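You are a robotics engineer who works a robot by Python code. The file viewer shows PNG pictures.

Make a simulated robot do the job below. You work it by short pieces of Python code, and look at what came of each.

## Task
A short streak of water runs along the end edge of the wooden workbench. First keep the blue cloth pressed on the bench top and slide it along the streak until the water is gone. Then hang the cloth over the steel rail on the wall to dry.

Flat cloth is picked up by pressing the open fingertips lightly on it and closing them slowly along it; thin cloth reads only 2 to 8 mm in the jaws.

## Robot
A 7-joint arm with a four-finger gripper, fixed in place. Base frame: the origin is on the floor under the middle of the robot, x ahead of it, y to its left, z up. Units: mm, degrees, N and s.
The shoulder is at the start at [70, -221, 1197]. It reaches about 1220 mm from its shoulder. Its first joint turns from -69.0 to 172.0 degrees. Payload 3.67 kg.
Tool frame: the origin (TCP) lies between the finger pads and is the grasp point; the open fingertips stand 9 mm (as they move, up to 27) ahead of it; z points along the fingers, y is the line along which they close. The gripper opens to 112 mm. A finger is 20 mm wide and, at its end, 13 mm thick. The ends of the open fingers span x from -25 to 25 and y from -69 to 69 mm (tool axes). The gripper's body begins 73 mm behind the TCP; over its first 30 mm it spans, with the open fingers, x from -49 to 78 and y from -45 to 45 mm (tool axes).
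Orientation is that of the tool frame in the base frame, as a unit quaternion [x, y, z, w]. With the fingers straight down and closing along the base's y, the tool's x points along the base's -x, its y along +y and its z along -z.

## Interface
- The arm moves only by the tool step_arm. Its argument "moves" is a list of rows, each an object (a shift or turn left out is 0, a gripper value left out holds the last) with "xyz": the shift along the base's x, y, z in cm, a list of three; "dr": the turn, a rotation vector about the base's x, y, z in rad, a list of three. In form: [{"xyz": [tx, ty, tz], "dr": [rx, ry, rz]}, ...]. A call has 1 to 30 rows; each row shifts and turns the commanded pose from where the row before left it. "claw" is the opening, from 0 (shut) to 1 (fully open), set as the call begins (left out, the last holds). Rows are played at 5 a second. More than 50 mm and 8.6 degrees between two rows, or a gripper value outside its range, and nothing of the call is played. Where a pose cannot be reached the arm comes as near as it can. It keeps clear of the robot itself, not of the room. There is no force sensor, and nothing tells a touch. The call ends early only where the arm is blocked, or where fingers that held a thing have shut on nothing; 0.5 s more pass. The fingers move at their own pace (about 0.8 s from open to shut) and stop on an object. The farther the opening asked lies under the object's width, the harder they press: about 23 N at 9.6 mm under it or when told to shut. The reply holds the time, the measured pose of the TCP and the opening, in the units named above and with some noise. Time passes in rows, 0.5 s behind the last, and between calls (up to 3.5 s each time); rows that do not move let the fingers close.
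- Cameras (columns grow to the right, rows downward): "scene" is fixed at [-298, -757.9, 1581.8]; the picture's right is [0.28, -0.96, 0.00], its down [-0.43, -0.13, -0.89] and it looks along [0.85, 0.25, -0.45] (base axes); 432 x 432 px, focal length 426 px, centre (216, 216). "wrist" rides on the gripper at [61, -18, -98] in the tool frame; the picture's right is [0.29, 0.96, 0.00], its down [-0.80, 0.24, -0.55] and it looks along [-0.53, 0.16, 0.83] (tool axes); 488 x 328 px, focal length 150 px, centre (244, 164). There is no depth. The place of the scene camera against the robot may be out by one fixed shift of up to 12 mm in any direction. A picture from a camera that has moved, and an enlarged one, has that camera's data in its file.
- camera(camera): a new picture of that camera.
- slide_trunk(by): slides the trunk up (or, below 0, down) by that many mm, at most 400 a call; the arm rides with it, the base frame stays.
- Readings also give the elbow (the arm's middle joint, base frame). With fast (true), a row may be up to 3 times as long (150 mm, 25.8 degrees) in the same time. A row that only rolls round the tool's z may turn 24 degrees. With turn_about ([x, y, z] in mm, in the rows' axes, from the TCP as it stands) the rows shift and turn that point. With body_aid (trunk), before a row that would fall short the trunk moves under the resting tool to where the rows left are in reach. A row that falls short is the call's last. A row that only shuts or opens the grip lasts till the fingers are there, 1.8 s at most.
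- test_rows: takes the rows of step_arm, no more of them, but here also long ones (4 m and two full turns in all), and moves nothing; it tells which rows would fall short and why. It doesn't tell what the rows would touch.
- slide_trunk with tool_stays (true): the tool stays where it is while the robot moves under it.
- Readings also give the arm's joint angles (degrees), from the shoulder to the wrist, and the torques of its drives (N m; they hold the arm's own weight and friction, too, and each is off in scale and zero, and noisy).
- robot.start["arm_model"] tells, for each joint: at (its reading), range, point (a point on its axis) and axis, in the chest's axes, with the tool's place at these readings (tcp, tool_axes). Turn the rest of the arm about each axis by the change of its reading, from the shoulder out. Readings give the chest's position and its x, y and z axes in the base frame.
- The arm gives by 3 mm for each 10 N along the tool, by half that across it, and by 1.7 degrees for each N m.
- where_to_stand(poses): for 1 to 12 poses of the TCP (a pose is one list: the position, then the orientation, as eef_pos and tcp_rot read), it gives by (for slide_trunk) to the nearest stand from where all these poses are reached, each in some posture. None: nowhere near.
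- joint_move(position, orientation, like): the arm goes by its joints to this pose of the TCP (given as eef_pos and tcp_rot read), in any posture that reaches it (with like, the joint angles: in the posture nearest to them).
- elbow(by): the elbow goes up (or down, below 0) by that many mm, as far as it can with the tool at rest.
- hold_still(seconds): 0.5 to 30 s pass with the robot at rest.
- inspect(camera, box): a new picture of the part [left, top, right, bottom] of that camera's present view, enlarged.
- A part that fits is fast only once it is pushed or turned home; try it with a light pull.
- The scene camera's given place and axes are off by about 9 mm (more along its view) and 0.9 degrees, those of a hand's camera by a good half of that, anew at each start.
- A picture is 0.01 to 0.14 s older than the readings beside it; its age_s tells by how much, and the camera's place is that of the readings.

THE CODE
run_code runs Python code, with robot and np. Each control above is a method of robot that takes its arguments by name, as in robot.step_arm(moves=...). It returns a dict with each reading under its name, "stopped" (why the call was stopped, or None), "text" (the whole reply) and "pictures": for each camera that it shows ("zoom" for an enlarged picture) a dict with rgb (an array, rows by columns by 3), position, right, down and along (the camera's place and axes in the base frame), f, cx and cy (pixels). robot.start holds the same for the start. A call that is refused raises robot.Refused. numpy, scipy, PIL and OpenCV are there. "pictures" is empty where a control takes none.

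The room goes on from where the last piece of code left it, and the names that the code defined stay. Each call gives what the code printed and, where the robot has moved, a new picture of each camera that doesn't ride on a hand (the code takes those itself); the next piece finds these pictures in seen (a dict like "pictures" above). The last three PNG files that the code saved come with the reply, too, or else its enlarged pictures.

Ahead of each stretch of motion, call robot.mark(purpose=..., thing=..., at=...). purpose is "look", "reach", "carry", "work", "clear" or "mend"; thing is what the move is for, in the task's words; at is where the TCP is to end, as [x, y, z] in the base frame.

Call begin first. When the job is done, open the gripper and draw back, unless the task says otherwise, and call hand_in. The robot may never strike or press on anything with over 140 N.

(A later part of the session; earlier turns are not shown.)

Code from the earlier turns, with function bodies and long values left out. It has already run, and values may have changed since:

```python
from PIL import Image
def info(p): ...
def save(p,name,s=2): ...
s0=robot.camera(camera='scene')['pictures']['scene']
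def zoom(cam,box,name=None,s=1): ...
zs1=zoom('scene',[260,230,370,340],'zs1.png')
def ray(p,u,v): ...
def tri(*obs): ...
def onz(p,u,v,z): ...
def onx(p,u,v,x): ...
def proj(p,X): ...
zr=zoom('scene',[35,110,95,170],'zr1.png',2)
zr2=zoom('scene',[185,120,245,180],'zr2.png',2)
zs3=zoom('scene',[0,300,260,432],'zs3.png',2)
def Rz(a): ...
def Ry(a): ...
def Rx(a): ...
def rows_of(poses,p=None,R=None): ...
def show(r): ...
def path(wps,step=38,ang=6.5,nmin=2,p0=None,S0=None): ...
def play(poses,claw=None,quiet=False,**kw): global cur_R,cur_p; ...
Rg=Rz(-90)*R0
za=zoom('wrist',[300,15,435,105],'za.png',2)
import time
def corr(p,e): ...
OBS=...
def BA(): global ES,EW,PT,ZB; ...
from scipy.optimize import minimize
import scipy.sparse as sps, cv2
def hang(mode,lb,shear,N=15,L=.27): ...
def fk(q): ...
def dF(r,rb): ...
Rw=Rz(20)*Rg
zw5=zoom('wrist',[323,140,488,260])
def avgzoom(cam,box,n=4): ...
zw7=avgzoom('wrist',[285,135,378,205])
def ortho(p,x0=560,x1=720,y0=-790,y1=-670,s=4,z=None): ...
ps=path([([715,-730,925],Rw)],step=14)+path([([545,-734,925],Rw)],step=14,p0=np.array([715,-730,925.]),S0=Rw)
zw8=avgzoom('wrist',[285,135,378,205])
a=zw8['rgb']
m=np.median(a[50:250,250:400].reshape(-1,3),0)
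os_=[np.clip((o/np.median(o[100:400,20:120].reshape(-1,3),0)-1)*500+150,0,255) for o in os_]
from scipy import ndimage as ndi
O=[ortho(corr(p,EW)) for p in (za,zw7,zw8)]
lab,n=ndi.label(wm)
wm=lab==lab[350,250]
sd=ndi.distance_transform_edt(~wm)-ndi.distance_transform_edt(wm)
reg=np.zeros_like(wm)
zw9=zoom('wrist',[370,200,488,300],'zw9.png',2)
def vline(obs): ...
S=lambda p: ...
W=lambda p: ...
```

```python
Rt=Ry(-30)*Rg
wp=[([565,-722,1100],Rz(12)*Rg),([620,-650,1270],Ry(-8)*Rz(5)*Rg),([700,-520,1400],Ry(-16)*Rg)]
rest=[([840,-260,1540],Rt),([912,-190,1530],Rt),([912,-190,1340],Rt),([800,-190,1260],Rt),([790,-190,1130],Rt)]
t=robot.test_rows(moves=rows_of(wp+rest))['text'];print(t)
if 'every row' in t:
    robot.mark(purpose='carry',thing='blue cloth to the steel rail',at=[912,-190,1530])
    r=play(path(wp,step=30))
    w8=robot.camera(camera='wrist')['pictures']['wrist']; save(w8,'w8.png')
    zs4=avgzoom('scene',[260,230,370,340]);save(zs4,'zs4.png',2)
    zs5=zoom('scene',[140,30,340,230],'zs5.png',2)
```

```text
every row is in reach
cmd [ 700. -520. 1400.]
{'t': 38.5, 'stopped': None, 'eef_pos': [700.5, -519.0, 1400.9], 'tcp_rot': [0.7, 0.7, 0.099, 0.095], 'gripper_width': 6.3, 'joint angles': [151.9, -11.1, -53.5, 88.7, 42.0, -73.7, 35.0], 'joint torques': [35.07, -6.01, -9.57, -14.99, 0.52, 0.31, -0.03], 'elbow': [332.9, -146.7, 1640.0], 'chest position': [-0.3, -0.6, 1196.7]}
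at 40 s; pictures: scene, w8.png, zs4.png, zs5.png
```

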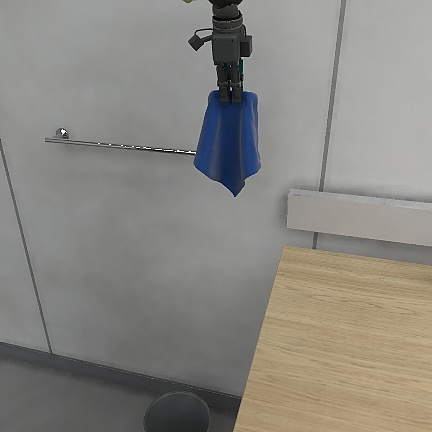

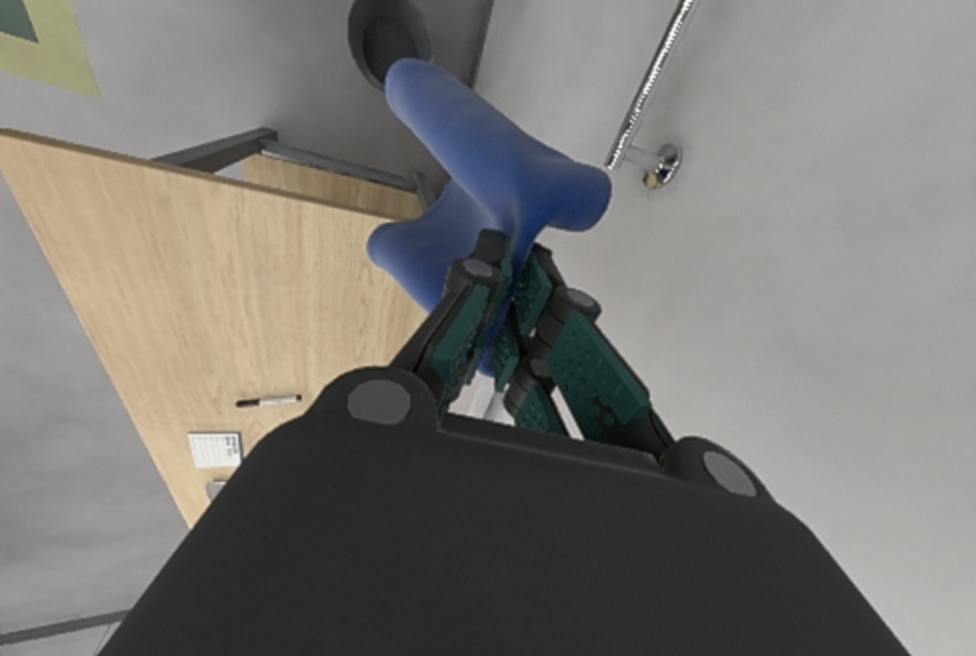

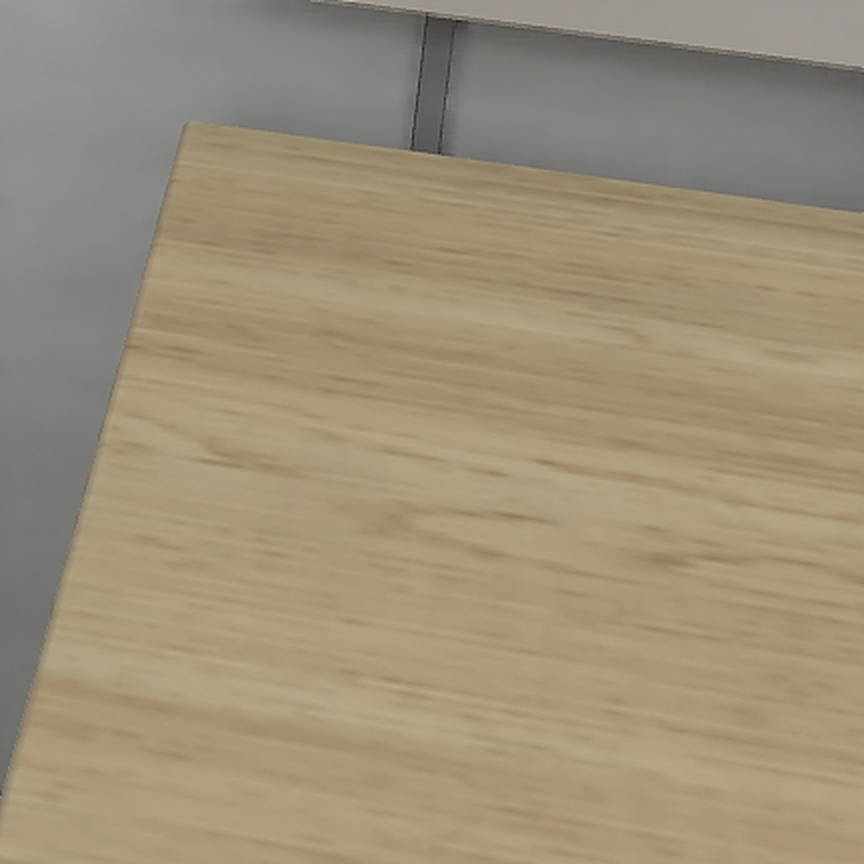

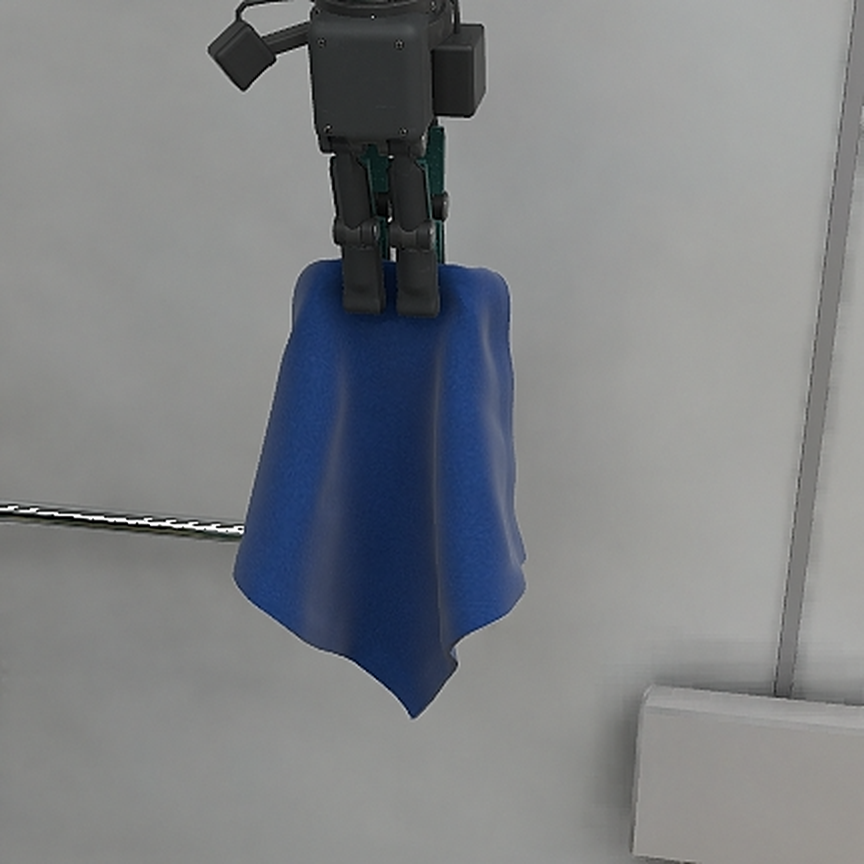

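```python
zw10=zoom('wrist',[280,50,362,105],'zw10.png',2)
zw11=zoom('wrist',[150,15,340,145],'zw11.png',2)
print('fold L',tri((S(zs5),238/2,585/2),(W(w8),392/2,66/2)))
print('fold R',tri((S(zs5),452/2,648/2),(W(w8),367/2,245/2)))
for X in (680,710,740): print('tip',onx(S(zs5),414/2,718/2,X))
print('rail end',tri((S(zr2),565/2,513/2),(W(w8),611/2,167/2)))
print('flange',tri((S(zr2),555/2,410/2),(W(w8),665/2,168/2)))
```

```text
fold L (array([ 650.9, -443.2, 1225.7]), [0.7, 0.7])
fold R (array([ 642.9, -573.4, 1206.1]), [4.7, 4.7])
tip [ 680.  -539.7 1141.6]
tip [ 710.  -532.9 1127.7]
tip [ 740.  -526.  1113.7]
rail end (array([ 884.3, -453.9, 1173.9]), [1.5, 1.5])
flange (array([ 954.6, -434.7, 1172.6]), [0.1, 0.1])
at 43 s; pictures: zw10.png, zw11.png
```

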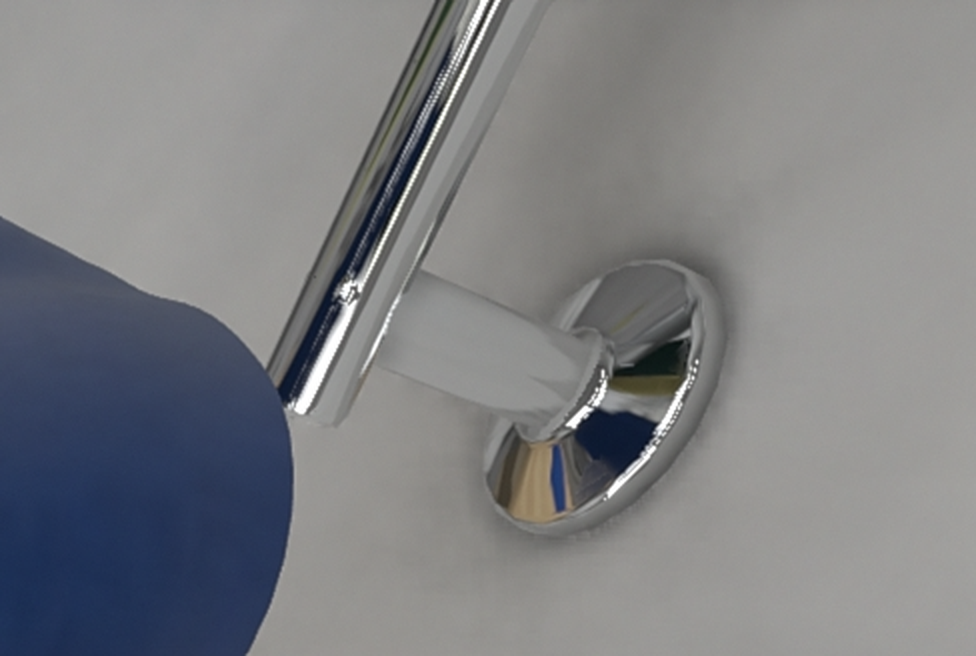

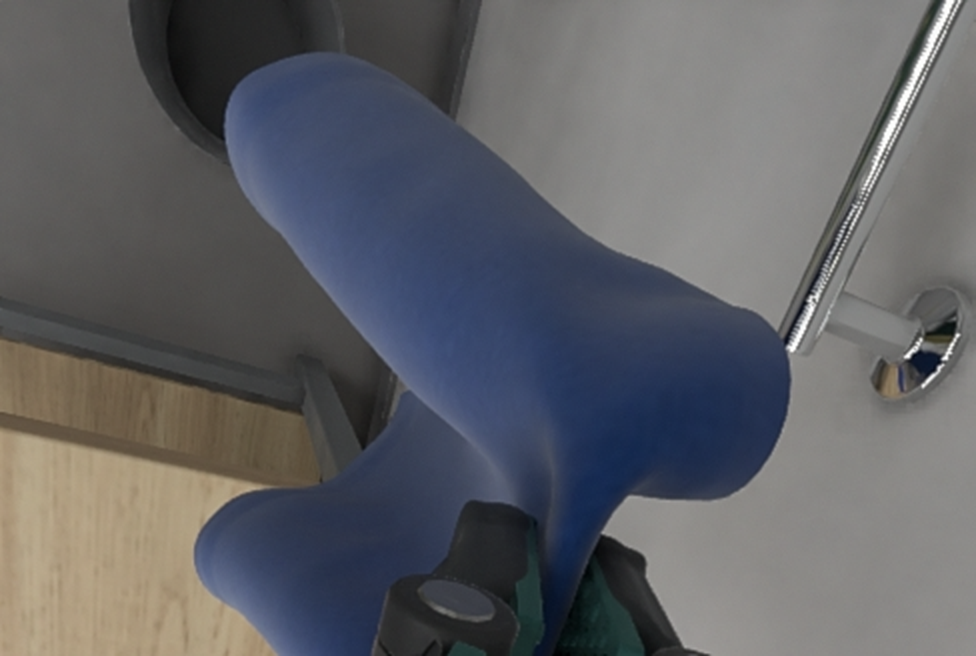

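```python
print('tip',tri((S(zs5),414/2,718/2),(W(zw11),405/2,393/2)))
print('rail joint',tri((S(zr2),468/2,503/2),(W(zw10),358/2,300/2)),'flange',tri((S(zr2),555/2,410/2),(W(zw10),604/2,397/2)))
print('rail line',[onz(W(w8),u,v,1174) for u,v in [(344.5,0),(325,41)]])
class Cl:
    def __init__(s,lb,shear,N=15,L=.27):
        h=L/(N-1); g=np.stack(np.meshgrid(np.arange(N),np.arange(N),indexing='ij'),-1).reshape(-1,2)*h
        idx=lambda i,j:i*N+j;E=[];K=[]
        for i in range(N):
            for j in range(N):
                if i+1<N:E.append((idx(i,j),idx(i+1,j)));K.append(1)
                if j+1<N:E.append((idx(i,j),idx(i,j+1)));K.append(1)
                if i+1<N and j+1<N:E.append((idx(i,j),idx(i+1,j+1)) if (i+j)%2 else (idx(i+1,j),idx(i,j+1)));K.append(shear)
        s.E=E=np.array(E);s.K=np.array(K)*400/h;s.l0=np.linalg.norm(g[E[:,0]]-g[E[:,1]],axis=1);m=len(E)
        mk=lambda a,b:sps.csr_matrix((np.r_[a*np.ones(m),b*np.ones(m)],(np.r_[np.arange(m),np.arange(m)],np.r_[E[:,0],E[:,1]])))
        s.D=mk(1,-1);s.DT=s.D.T.tocsr();s.P=sps.vstack([sps.eye(N*N),mk(1/3,2/3),mk(2/3,1/3)]).tocsr();s.PT=s.P.T.tocsr()
        d2=sps.diags([1.,-2,1],[0,1,2],shape=(N-2,N));d1=sps.diags([-1.,1],[0,1],shape=(N-1,N));B=sps.vstack([sps.kron(d2,sps.eye(N)),sps.kron(sps.eye(N),d2),2**.5*sps.kron(d1,d1)]);s.Q=(B.T@B).tocsr()*lb**3/h**4
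        c=g-(L-3.25*h); a=(c[:,0]+c[:,1])/2**.5; b=(c[:,1]-c[:,0])/2**.5
        s.X=np.c_[np.sign(a)*(.002+.3*np.maximum(abs(a)-.03,0)*np.exp(-((abs(b)/(abs(a)+.05)-.45)/.3)**2)),b,.033-abs(a)]
        s.fix=(abs(a)<.036)&(abs(b)<.03);s.loc=s.X[s.fix].copy();s.fn=None
        s.far=np.linalg.norm(g[:,None]-g[None],axis=2)>2.1*h
    def step(s,p,R,mu=0.,free=False,it=700,damp=0.,world=True):
        fix=s.fix&(not free);X0=s.X.copy();X=s.X.copy()
        if not free:
            T=R.apply(s.loc)+np.array(p)/1000;X+=(T-X[fix]).mean(0);X[fix]=T
        Xi=X.copy();C0=s.P@X0;kc=400.
        def con(C):
            pw=np.maximum(C[:,0]-.953,0);d=C-[.882,0,1.174];d[:,1]=0;l=np.linalg.norm(d,axis=1);return pw,np.maximum(.0125-l,0),d/l[:,None]
        pw,pr,n0=con(C0);fn=kc*(pw+4*pr)*mu;n0[pw>0]=[-1,0,0];act=np.where(fn>0)[0];n0=n0[act];fn=fn[act]
        def f(x):
            Y=x.reshape(-1,3);d=s.D@Y;l=np.sqrt((d*d).sum(1));q=s.Q@Y
            G=s.DT@((s.K*(l-s.l0)/l)[:,None]*d)+q+damp*(Y-Xi);G[:,2]+=1
            e=.5*(s.K*(l-s.l0)**2).sum()+.5*(Y*q).sum()+(Y-Xi)[:,2].sum()+.5*damp*((Y-Xi)**2).sum()
            if world:
                C=s.P@Y;pw,pr,n=con(C);GC=-(4*kc*pr)[:,None]*n;GC[:,0]+=kc*pw;e+=.5*kc*(pw@pw+4*pr@pr)
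                if len(act):
                    u=C[act]-C0[act];u-=(u*n0).sum(1)[:,None]*n0;ul=np.sqrt((u*u).sum(1)+2e-4**2);e+=fn@ul;GC[act]+=(fn/ul)[:,None]*u
                G+=s.PT@GC
            G[fix]=0;return e,G.ravel()
        s.X=minimize(lambda y:(lambda e,g:(e,g*1e-3))(*f(y*1e-3)),X.ravel()*1e3,jac=True,method='L-BFGS-B',options=dict(maxiter=it,ftol=1e-12,gtol=1e-7)).x.reshape(-1,3)*1e-3
        return s.X*1000
t0=time.time()
for lb in (.01,.014,.02):
  for sh in (1,.15):
    c=Cl(lb,sh);Y=c.step([0,0,0],Ry(-16),it=3000,world=False)
    print(lb,sh,'fold',Y[Y[:,0].argmin()].round(),'xmax',Y[Y[:,0].argmax()].round(),'w',np.ptp(Y[:,1]).round(),'tip',Y[0].round(),'side',Y[14].round(),round(time.time()-t0))
```

```text
tip (array([ 736.7, -524.7, 1114.5]), [2.1, 2.1])
rail joint (array([ 884.7, -434.8, 1174.7]), [0.3, 0.3]) flange (array([ 948. , -435.4, 1174.5]), [1.0, 1.0])
rail line [array([ 883. , -319.5, 1174. ]), array([ 882.5, -377. , 1174. ])]
0.01 1 fold [ -39.   46. -196.] xmax [  28.  -39. -160.] w 134.0 tip [   4.    0. -264.] side [ -25.   33. -168.] 0
0.01 0.15 fold [ -39.  -37. -197.] xmax [  20.   -0. -251.] w 124.0 tip [  19.   -0. -278.] side [ -31.   39. -170.] 0
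0.014 1 fold [-32.  43. -91.] xmax [  32.  -42. -158.] w 157.0 tip [  -8.   -0. -265.] side [ -26.   28. -167.] 1
0.014 0.15 fold [ -60.  -49. -166.] xmax [  37.    0. -250.] w 165.0 tip [  37.    0. -278.] side [   1.   55. -166.] 1
0.02 1 fold [ -81.  -54. -152.] xmax [  35.  -73. -182.] w 183.0 tip [   5.   -0. -265.] side [ -81.   54. -152.] 2
0.02 0.15 fold [ -71.   36. -158.] xmax [  44.    0. -222.] w 173.0 tip [  43.    0. -277.] side [ -22.   86. -161.] 2
at 43 s; pictures: none, as the robot has not moved
```

```python
import copy
base=Cl(.015,.2);Y=base.step([708,0,1476],Ry(-16),it=3000,world=False);print((Y[Y[:,0].argmin()]-[708,0,1476]).round(),(Y[0]-[708,0,1476]).round())
def draw(img,Y,E,cx,cy,s=.6):
    f=lambda x,z:(int(cx+(x-882)*s),int(cy-(z-1174)*s))
    for e in E: cv2.line(img,*[f(Y[k,0],Y[k,2]) for k in e],(0,0,160),1)
    cv2.circle(img,f(882,1174),int(9*s),(255,0,0),-1);cv2.line(img,f(955,1000),f(955,1400),(0,0,0),1)
img=np.full((1100,1200,3),255,np.uint8);t0=time.time();RES={}
for r_,(tilt,mu,dy) in enumerate([(20,.6,0),(35,.6,0),(55,.6,0),(35,.6,1.)]):
    c=copy.deepcopy(base);k=0
    for x in (860,890,905,920,934): Y=c.step([x,0,1465],Ry(-tilt),mu,damp=2)
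    y=0
    for z in np.arange(1460,1245,-5):
        y+=5*dy;Y=c.step([934,y,z],Ry(-tilt),mu,damp=2)
        if z in (1420,1380,1350,1320,1290,1250): draw(img,Y,c.E,70+k*130,160+r_*270);k+=1
    RES[r_]=(c,y);print(tilt,mu,dy,'behind',((Y[:,0]>882)&(Y[:,2]<1174)).mean().round(2),'front',((Y[:,0]<882)).mean().round(2),round(time.time()-t0))
    for a in np.linspace(0,1,25)[1:]:
        an=np.radians(55+a*125);Y=c.step([882+92*np.cos(an),y,1174+92*np.sin(an)],Ry(-tilt),mu,damp=2)
    draw(img,Y,c.E,100+k*130,160+r_*270);k+=1
    for _ in range(40): Y=c.step(None,None,mu,free=True,damp=200,it=200)
    draw(img,Y,c.E,120+k*130,160+r_*270)
Image.fromarray(img).save('sim.png')
```

```text
[ -63.   47. -165.] [  39.    0. -274.]
20 0.6 0 behind 0.35 front 0.2 5
35 0.6 0 behind 0.62 front 0.0 14
55 0.6 0 behind 0.65 front 0.0 23
35 0.6 1.0 behind 0.58 front 0.05 34
at 43 s; pictures: sim.png
```

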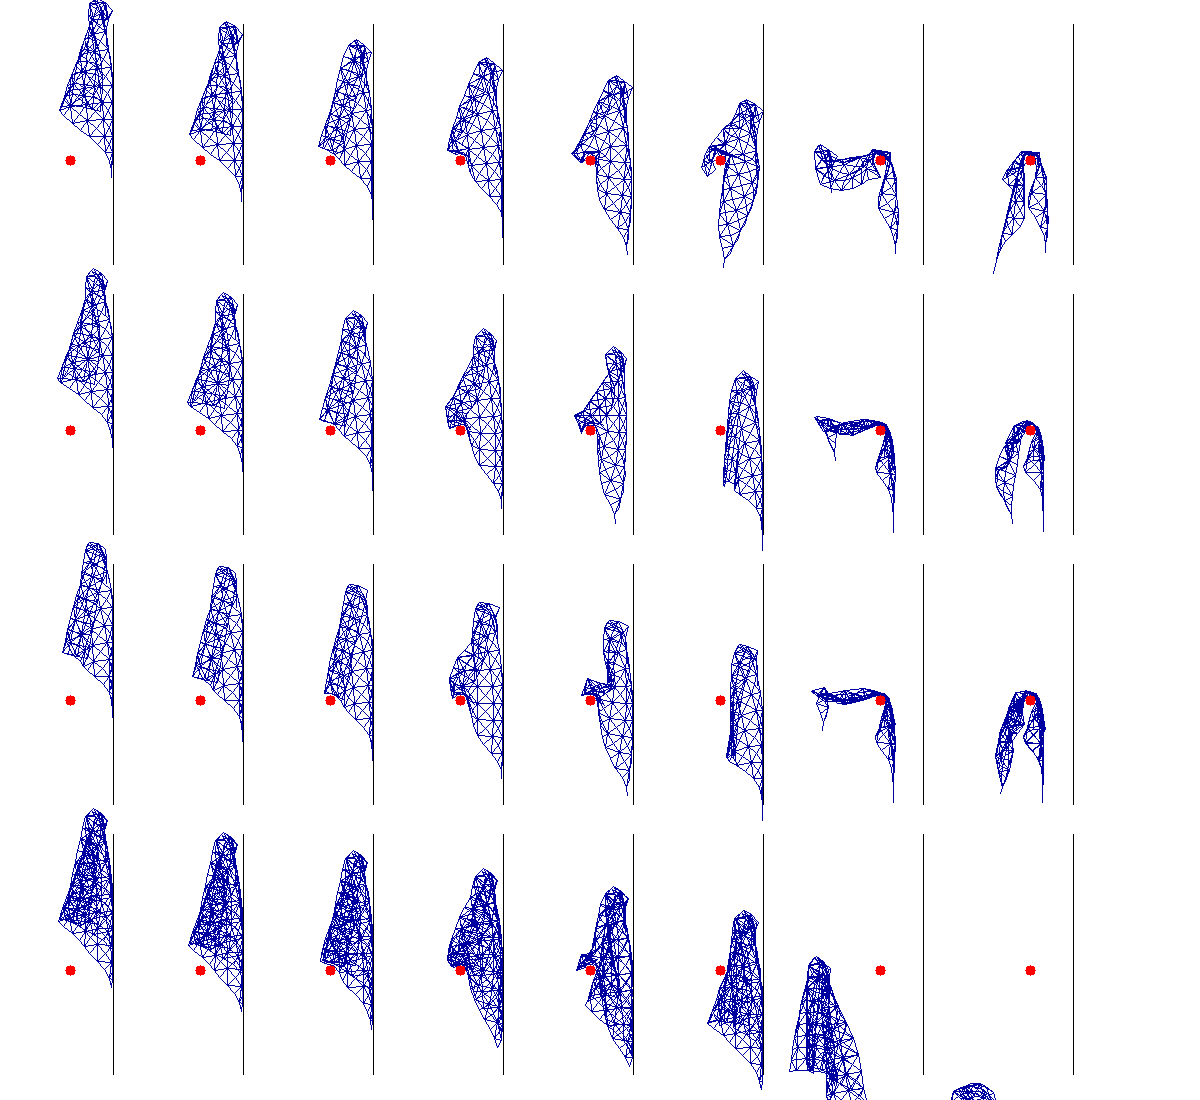

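```python
def tipw(x,y,z,tilt):
    R=Ry(-tilt)*Rg; return (np.array([x,y,z],float)-R.apply([0,0,26]),R)
for tilt in (40,45,50,55):
  for yy in (-240,-200,-160):
    wp=[tipw(800,-380,1455,tilt*.65),tipw(880,yy-30,1478,tilt*.92),tipw(925,yy,1470,tilt),tipw(934,yy,1400,tilt),tipw(934,yy,1230,tilt),tipw(882,yy,1262,tilt),tipw(820,yy,1235,tilt),tipw(800,yy,1150,tilt),tipw(700,yy,1260,tilt)]
    print(tilt,yy,robot.test_rows(moves=rows_of(wp))['text'][:150])
```

```text
40 -240 would fall short: row 9 (row 9: the arm would meet the robot's body; short by 42.0 mm and 0.0 degrees; another posture of the arm reaches the last pos
40 -200 would fall short: row 9 (row 9: the arm would meet the robot's body; short by 59.0 mm and 0.0 degrees; another posture of the arm reaches the last pos
40 -160 would fall short: row 9 (row 9: joint 1 at its end (1 is at the shoulder); short by 62.0 mm and 0.0 degrees; another posture of the arm reaches the la
45 -240 would fall short: row 9 (row 9: joint 1 at its end (1 is at the shoulder); short by 63.0 mm and 0.0 degrees; another posture of the arm reaches the la
45 -200 would fall short: row 9 (row 9: joint 1 at its end (1 is at the shoulder); short by 63.0 mm and 0.0 degrees; another posture of the arm reaches the la
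45 -160 would fall short: row 9 (row 9: joint 1 at its end (1 is at the shoulder); short by 65.0 mm and 0.0 degrees; another posture of the arm reaches the la
50 -240 every row is in reach
50 -200 every row is in reach
50 -160 would fall short: row 9 (row 9: joint 1 at its end (1 is at the shoulder); short by 60.0 mm and 0.0 degrees; another posture of the arm reaches the la
55 -240 every row is in reach
55 -200 every row is in reach
55 -160 every row is in reach
at 45 s; pictures: scene
```

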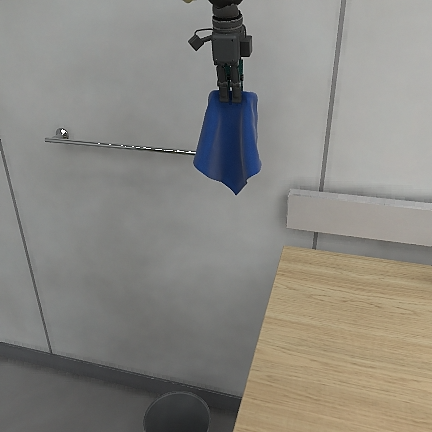

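```python
tilt=50;yy=-210
wp=[tipw(790,-380,1455,32),tipw(865,yy-35,1480,46),tipw(915,yy,1472,tilt)]
ps=path(wp,step=26)
ps+=path([tipw(928,yy,1445,tilt),tipw(931,yy,1385,tilt)],step=18,p0=ps[-1][0],S0=ps[-1][1])
t=robot.test_rows(moves=rows_of(ps))['text'];print(len(ps),t)
if 'every row' in t:
    robot.mark(purpose='carry',thing='blue cloth to the steel rail',at=tipw(934,yy,1240,tilt)[0].round().tolist())
    r=play(ps)
    w9=robot.camera(camera='wrist')['pictures']['wrist']; save(w9,'w9.png')
    zs6=zoom('scene',[40,10,240,210],'zs6.png',2)
```

```text
26 every row is in reach
cmd [ 911.1 -210.  1401.7]
{'t': 50.8, 'stopped': None, 'eef_pos': [912.3, -208.7, 1401.9], 'tcp_rot': [0.642, 0.642, 0.297, 0.297], 'gripper_width': 6.3, 'joint angles': [159.2, -12.6, -12.3, 90.3, 40.4, -24.9, 60.2], 'joint torques': [36.52, 5.61, -6.66, -17.47, 0.34, 1.25, 0.04], 'elbow': [284.6, -115.1, 1659.7], 'chest position': [0.7, -0.6, 1196.7]}
at 51 s; pictures: scene, w9.png, zs6.png
```

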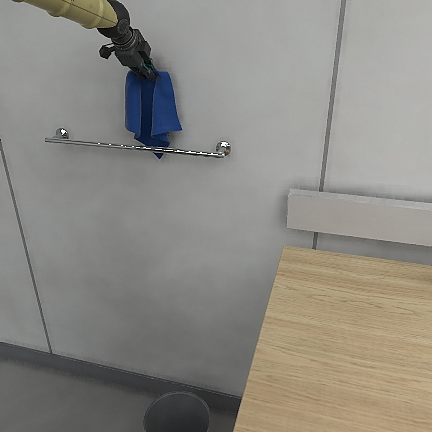

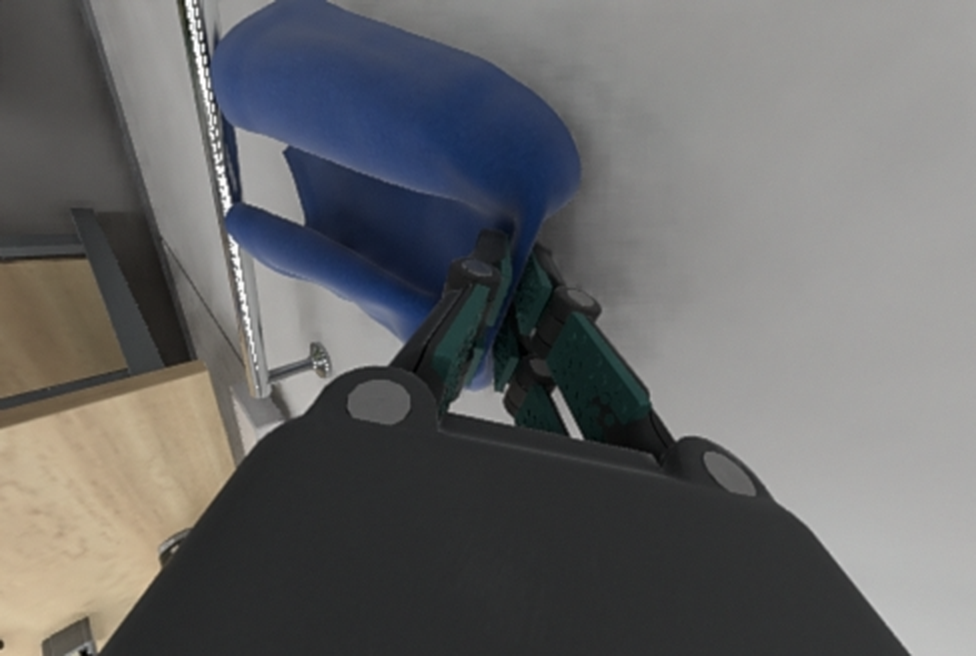

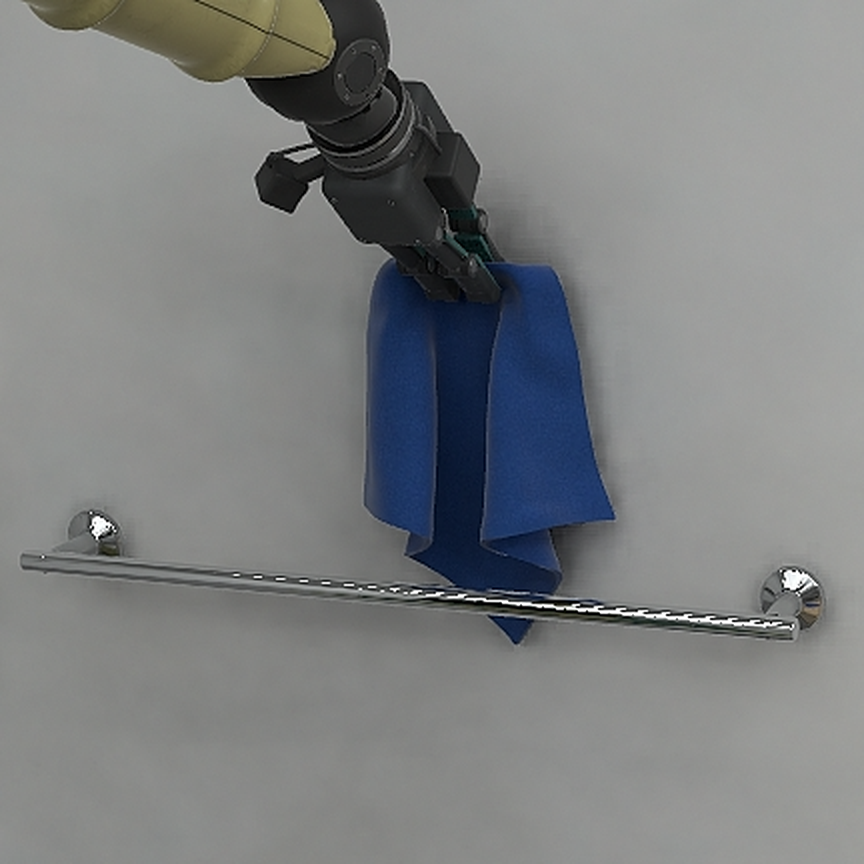

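```python
print('tip',tri((S(zs6),517/2,646/2),(W(w9),284/2,151/2)))
print('fold R',tri((S(zs6),482/2,541/2),(W(w9),227/2,220/2)))
print('fold L',tri((S(zs6),425/2,535/2),(W(w9),214/2,85/2)))
print('rail end',tri((S(zr2),565/2,513/2),(W(w9),262/2,394/2),(W(w8),611/2,167/2)),'flange',tri((S(zr2),555/2,410/2),(W(w9),321/2,360/2),(W(zw10),604/2,397/2)))
print('rail line',[onz(W(w9),u,v,1174) for u,v in [(197/2,0),(241/2,280/2)]])
```

```text
tip (array([ 944.8, -219.6, 1119.5]), [0.8, 0.8])
fold R (array([ 868.8, -235.8, 1225.9]), [3.1, 3.1])
fold L (array([ 879.9, -177.2, 1219.4]), [6.2, 6.2])
rail end (array([ 885.4, -453.7, 1173.4]), [1.4, 0.5, 1.7]) flange (array([ 949.7, -434.8, 1172.9]), [1.7, 1.0, 0.7])
rail line [array([ 886.6, -139.6, 1174. ]), array([ 884.6, -310.7, 1174. ])]
at 51 s; pictures: none, as the robot has not moved
```

```python
c=copy.deepcopy(base)
for x,tl in ((860,30),(890,40),(905,45),(920,50),(932,50)): Y=c.step([x,0,1465],Ry(-tl),.3,damp=1,it=2000)
for x,tl in ((932,50),(937,50),(938,60),(938,70),(938,80)):
    for _ in range(3): Y=c.step([x,0,1465],Ry(-tl),.1,damp=1,it=2000)
    print(x,tl,Y[Y[:,0].argmin()].round())
for tl in (60,70):
    wp=[tipw(937,yy,1355,tl),tipw(937,yy,1240,tl),tipw(885,yy,1262,60),tipw(820,yy,1235,55),tipw(800,yy,1150,50),tipw(720,yy,1240,50)]
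    print(tl,robot.test_rows(moves=rows_of(wp))['text'][:200])
```

```text
932 50 [ 862.   19. 1300.]
937 50 [ 866.   19. 1301.]
938 60 [ 875.   -4. 1298.]
938 70 [ 883.   12. 1296.]
938 80 [ 891.   20. 1294.]
60 every row is in reach
70 every row is in reach
at 55 s; pictures: scene
```

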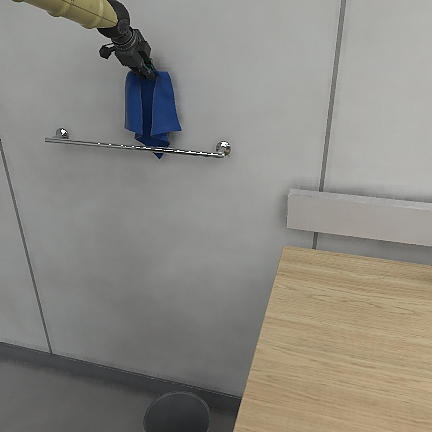

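```python
ps=path([tipw(936,yy,1362,70),tipw(936,yy,1262,70)],step=12,ang=3.5)
t=robot.test_rows(moves=rows_of(ps))['text'];print(len(ps),t, max((p+R.apply([0,0,26]))[0] for p,R in ps))
if 'every row' in t:
    r=play(ps)
    w10=robot.camera(camera='wrist')['pictures']['wrist']; save(w10,'w10.png')
    zs7=zoom('scene',[40,40,240,240],'zs7.png',2)
```

```text
17 every row is in reach 936.0
cmd [ 911.6 -210.  1270.9]
{'t': 58.7, 'stopped': None, 'eef_pos': [912.9, -208.9, 1270.2], 'tcp_rot': [0.582, 0.578, 0.407, 0.402], 'gripper_width': 6.3, 'joint angles': [152.2, 15.2, 14.4, 107.3, 27.1, 27.5, 49.0], 'joint torques': [39.44, -5.24, 7.2, -15.02, -0.57, 1.29, -0.03], 'elbow': [337.4, -347.3, 1625.4], 'chest position': [1.0, -0.8, 1196.2]}
at 59 s; pictures: scene, w10.png, zs7.png
```

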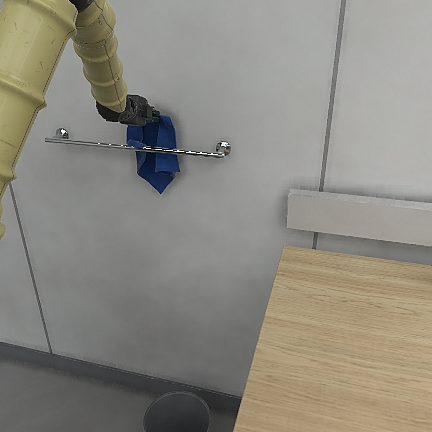

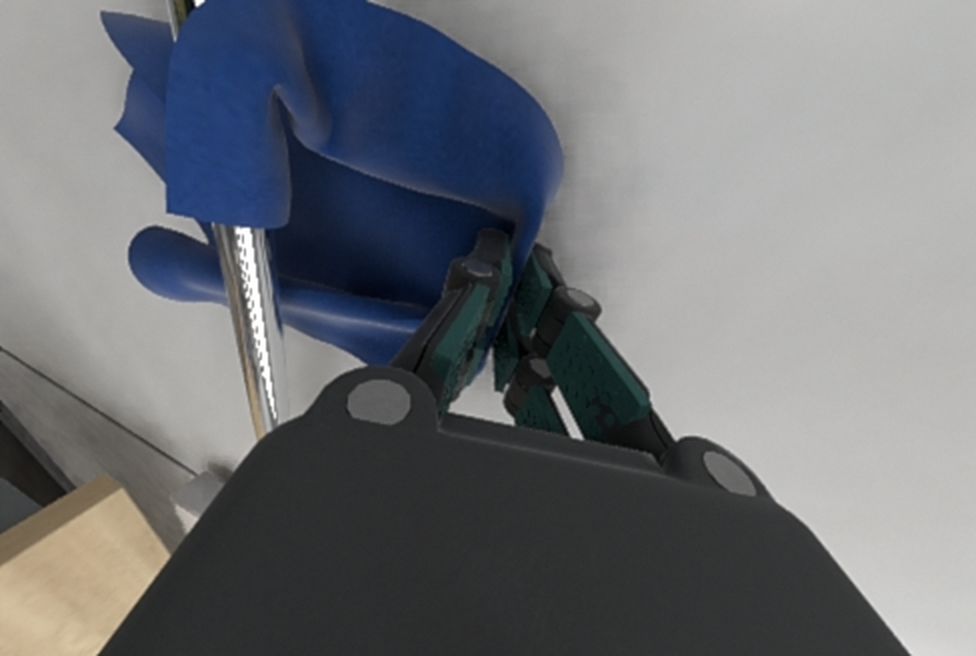

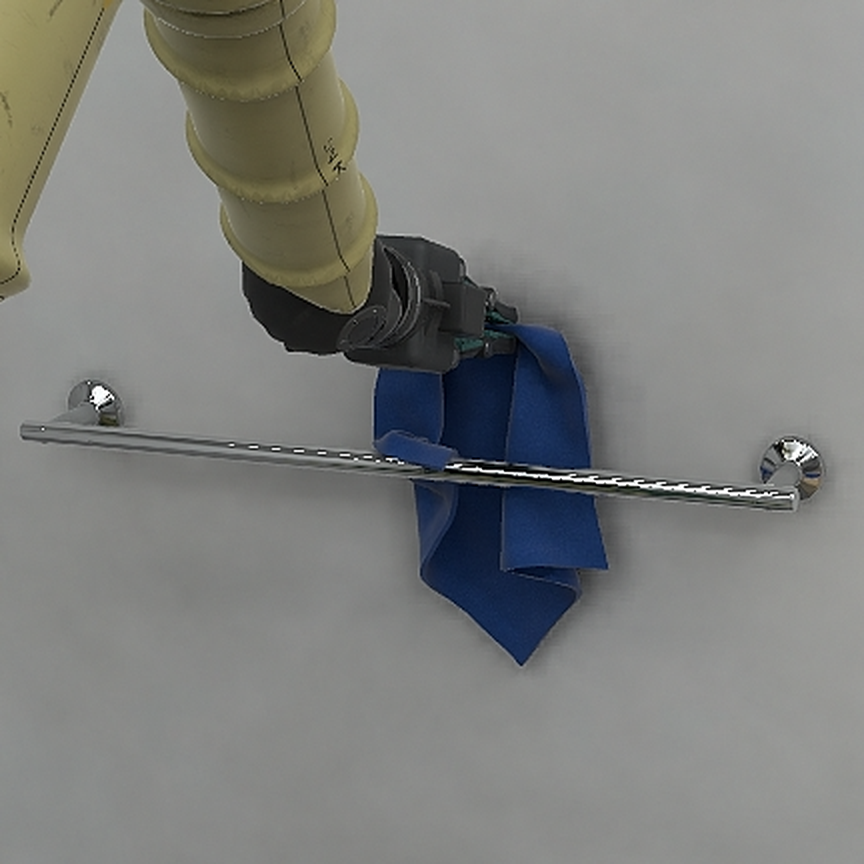

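```python
ps=path([tipw(935,yy,1210,62)],step=10,ang=3)
t=robot.test_rows(moves=rows_of(ps))['text'];print(len(ps),t)
if 'every row' in t:
    robot.mark(purpose='carry',thing='blue cloth to the steel rail',at=ps[-1][0].round().tolist())
    r=play(ps)
    w11=robot.camera(camera='wrist')['pictures']['wrist']; save(w11,'w11.png')
    zs8=zoom('scene',[80,80,230,230],'zs8.png',2)
```

```text
7 every row is in reach
cmd [ 912.  -210.  1222.2]
{'t': 63.3, 'stopped': None, 'eef_pos': [912.0, -208.5, 1223.8], 'tcp_rot': [0.605, 0.608, 0.364, 0.363], 'gripper_width': 6.3, 'joint angles': [150.6, 11.3, 11.1, 106.2, 32.6, 20.4, 47.4], 'joint torques': [39.78, -4.22, 5.74, -15.05, -0.24, 1.16, -0.05], 'elbow': [351.6, -317.7, 1622.1], 'chest position': [0.6, -0.7, 1196.4]}
at 64 s; pictures: scene, w11.png, zs8.png
```

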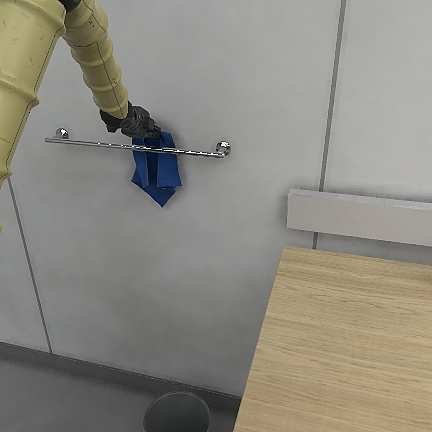

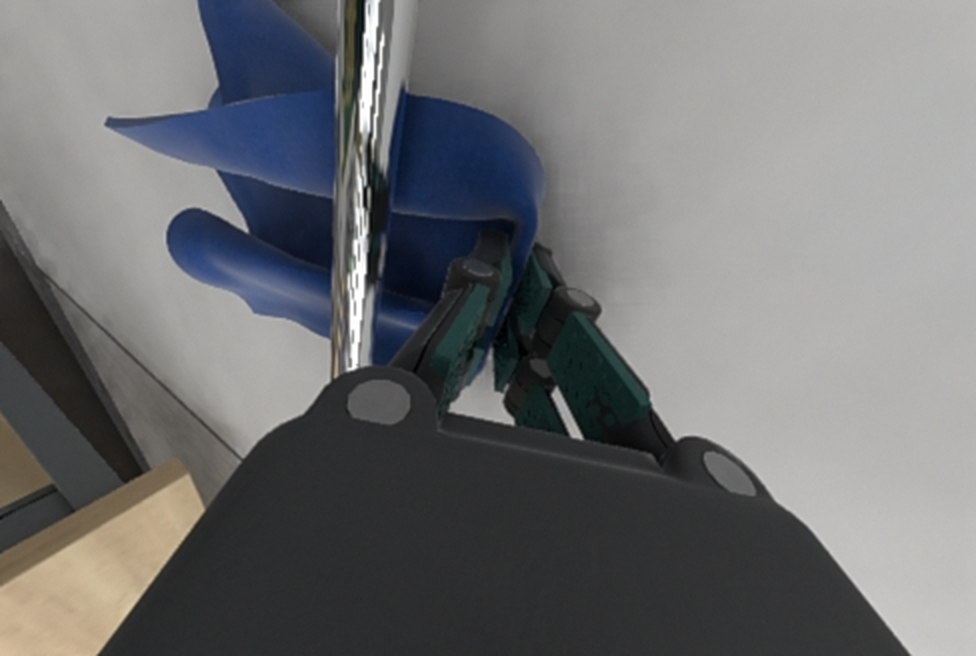

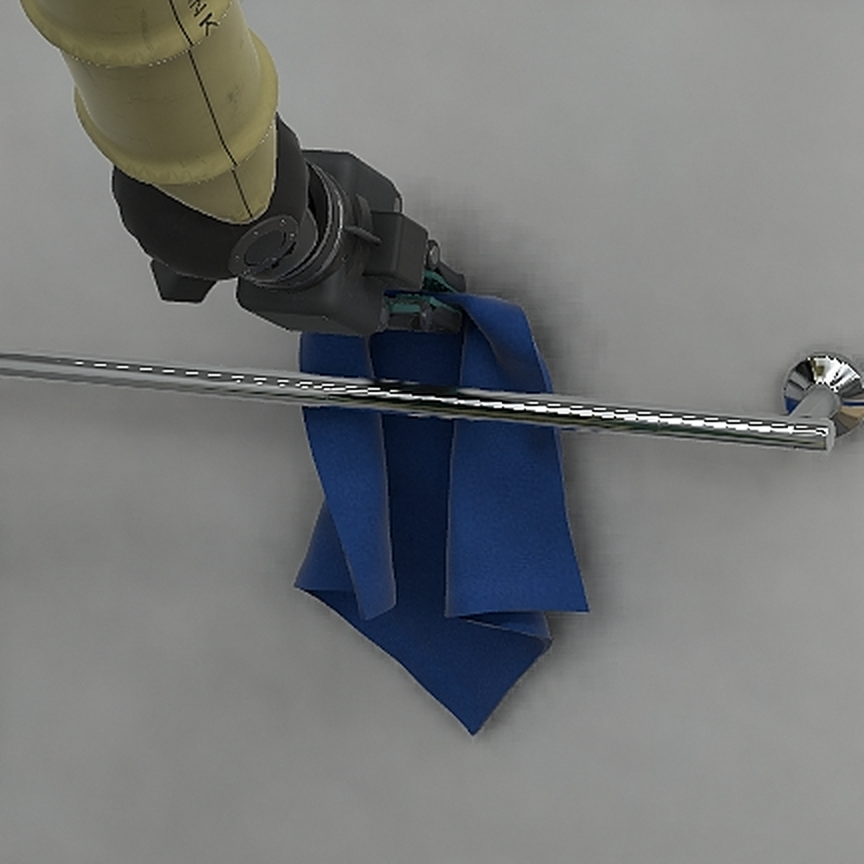

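```python
Y=c.X*1000;print('median below tips',1465-np.median(Y[:,2]),'tip',1465-Y[0,2],'side',1465-Y[14,2])
c2=copy.deepcopy(c)
for z in np.arange(1460,1205,-5): Y=c2.step([934,0,z],Ry(-70),.1,damp=2)
img=np.full((900,1000,3),255,np.uint8)
for r_,rho in enumerate((70,82,94,106)):
    c3=copy.deepcopy(c2)
    for a in np.linspace(0,1,50)[1:]:
        an=np.radians(35+a*190);q=62+(rho-62)*min(1,a*1.3);Y=c3.step([882+q*np.cos(an),0,1174+q*np.sin(an)],Ry(-62),.3,damp=5)
    draw(img,Y,c3.E,100,70+r_*220);print(rho,'front',(Y[:,0]<882).mean().round(2),'tip',Y[0].round(),'side',Y[14].round())
    for k,mu in enumerate((.08,.15,.3)):
        c4=copy.deepcopy(c3)
        for _ in range(60): Y=c4.step(None,None,mu,free=True,damp=300,it=150)
        draw(img,Y,c4.E,320+k*200,70+r_*220);print('   ',mu,(Y[:,0]<882).mean().round(2),Y[:,2].max().round())
Image.fromarray(img).save('sim.png')
```

```text
median below tips 115.09196954050094 tip 276.0123197738428 side 185.74944672128368
70 front 0.38 tip [891.   0. 991.] side [ 900.   88. 1105.]
    0.08 0.14 1190.0
    0.15 0.22 1192.0
    0.3 0.31 1197.0
82 front 0.43 tip [ 918.    0. 1008.] side [ 901.   66. 1114.]
    0.08 0.35 1192.0
    0.15 0.4 1191.0
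    0.3 0.43 1190.0
94 front 0.47 tip [ 8.910e+02 -1.000e+00  1.018e+03] side [ 900.   67. 1131.]
    0.08 0.44 1191.0
    0.15 0.44 1191.0
    0.3 0.45 1190.0
106 front 0.59 tip [ 892.    0. 1040.] side [ 897.   73. 1176.]
    0.08 0.85 1189.0
    0.15 0.8 1187.0
    0.3 0.71 1187.0
at 64 s; pictures: sim.png
```

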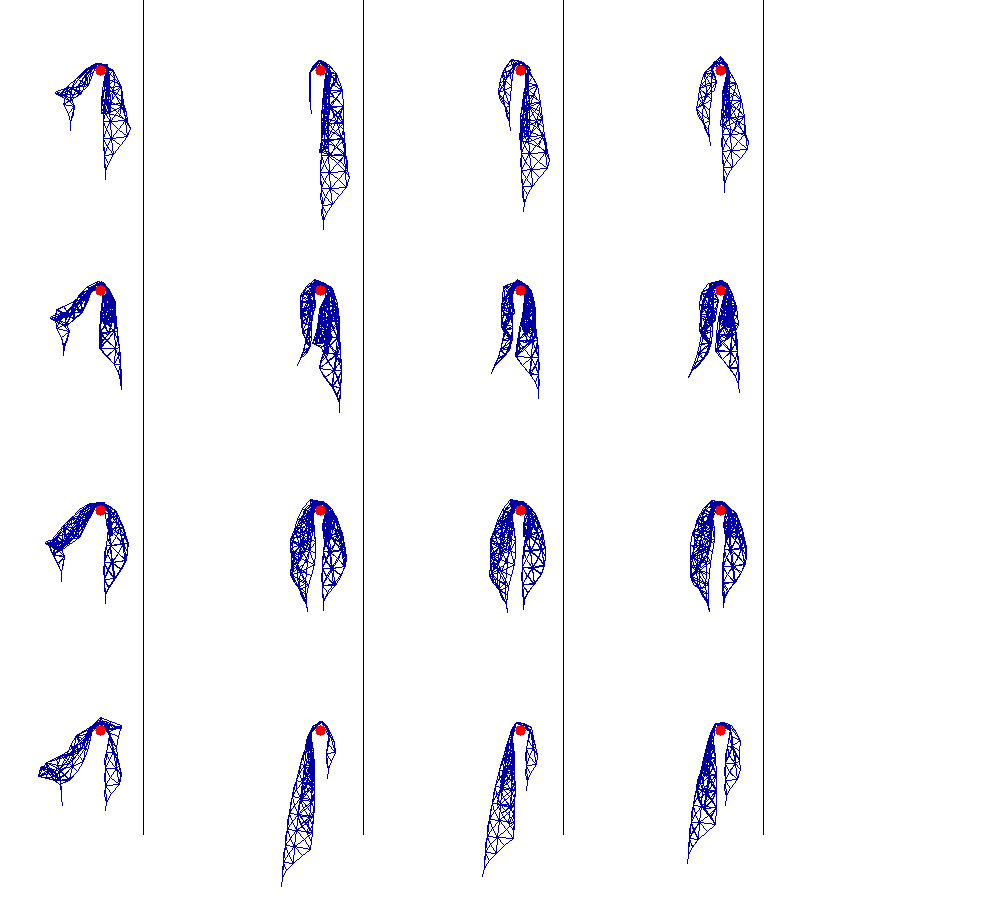

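```python
wp=[]
for an,q,tl in [(65,66,62),(100,70,62),(135,74,62),(170,78,62),(198,80,62),(220,80,62)]:
    wp.append(tipw(885+q*np.cos(np.radians(an)),yy,1174+q*np.sin(np.radians(an)),tl))
ps=path(wp,step=14,ang=3)
t=robot.test_rows(moves=rows_of(ps+[tipw(750,yy,1140,62),tipw(680,yy-120,1220,50)]))['text'];print(len(ps),t)
if 'every row' in t:
    robot.mark(purpose='carry',thing='drape the blue cloth over the steel rail',at=ps[-1][0].round().tolist())
    r=play(ps)
    w12=robot.camera(camera='wrist')['pictures']['wrist']; save(w12,'w12.png')
    zs9=zoom('scene',[80,80,230,230],'zs9.png',2)
```

```text
19 every row is in reach
cmd [ 800.8 -210.  1134.8]
{'t': 71.7, 'stopped': None, 'eef_pos': [801.1, -208.5, 1136.3], 'tcp_rot': [0.605, 0.608, 0.364, 0.363], 'gripper_width': 6.3, 'joint angles': [149.9, 19.6, 14.7, 123.7, 23.2, 37.8, 51.1], 'joint torques': [34.42, -6.85, 7.72, -10.35, -0.58, 1.1, -0.05], 'elbow': [349.1, -387.7, 1606.8], 'chest position': [0.7, -0.8, 1196.4]}
at 72 s; pictures: scene, w12.png, zs9.png
```

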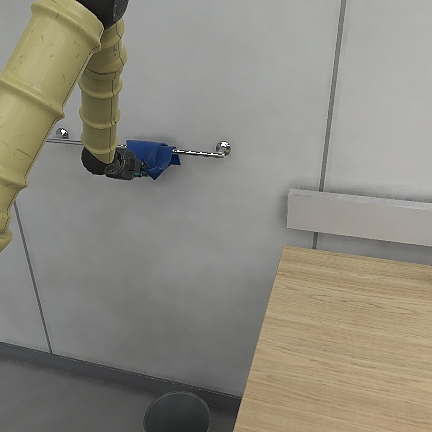

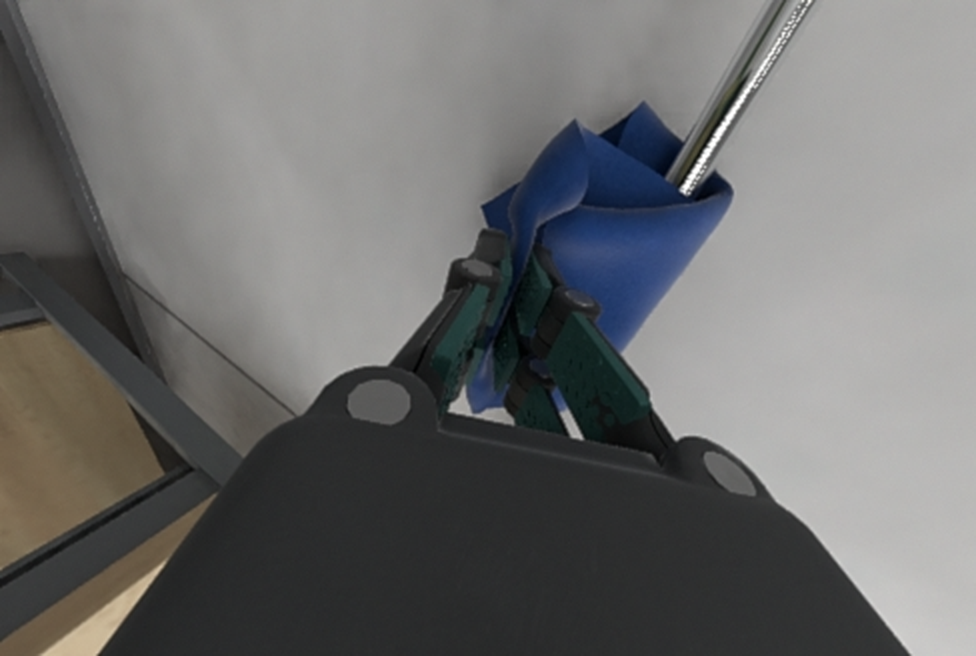

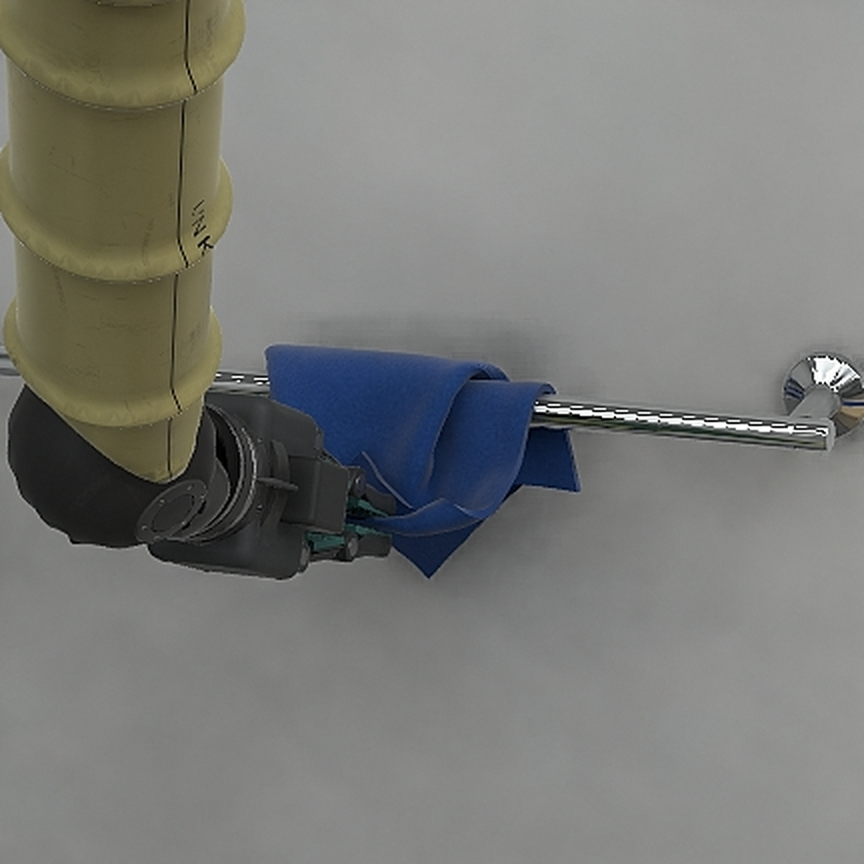

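```python
print('tip',tri((S(zs9),430/2,578/2),(W(w12),481/2,206/2)))
for X in (885,900,915): print('side R',onx(S(zs9),579/2,492/2,X),'left corner',onx(W(w12),644/2,101/2,X))
for X in (920,940): print('before: side R',onx(S(zs8),589/2,612/2,X),'tip',onx(S(zs8),474/2,736/2,X))
zw12=zoom('wrist',[215,35,400,160],'zw12.png',2)
zs10=zoom('scene',[115,125,190,200],'zs10.png',2)
```

```text
tip (array([ 933.3, -202.3, 1049. ]), [0.1, 0.1])
side R [ 885.  -315.3 1129.9] left corner [ 885.  -117.5 1140. ]
side R [ 900.  -309.6 1124. ] left corner [ 900. -115. 1138.]
side R [ 915.  -303.9 1118.1] left corner [ 915.  -112.5 1135.9]
before: side R [ 920.  -304.8 1044.3] tip [ 920.  -229.   956.4]
before: side R [ 940.  -297.2 1035.3] tip [ 940.  -220.2  945.9]
at 72 s; pictures: zw12.png, zs10.png
```

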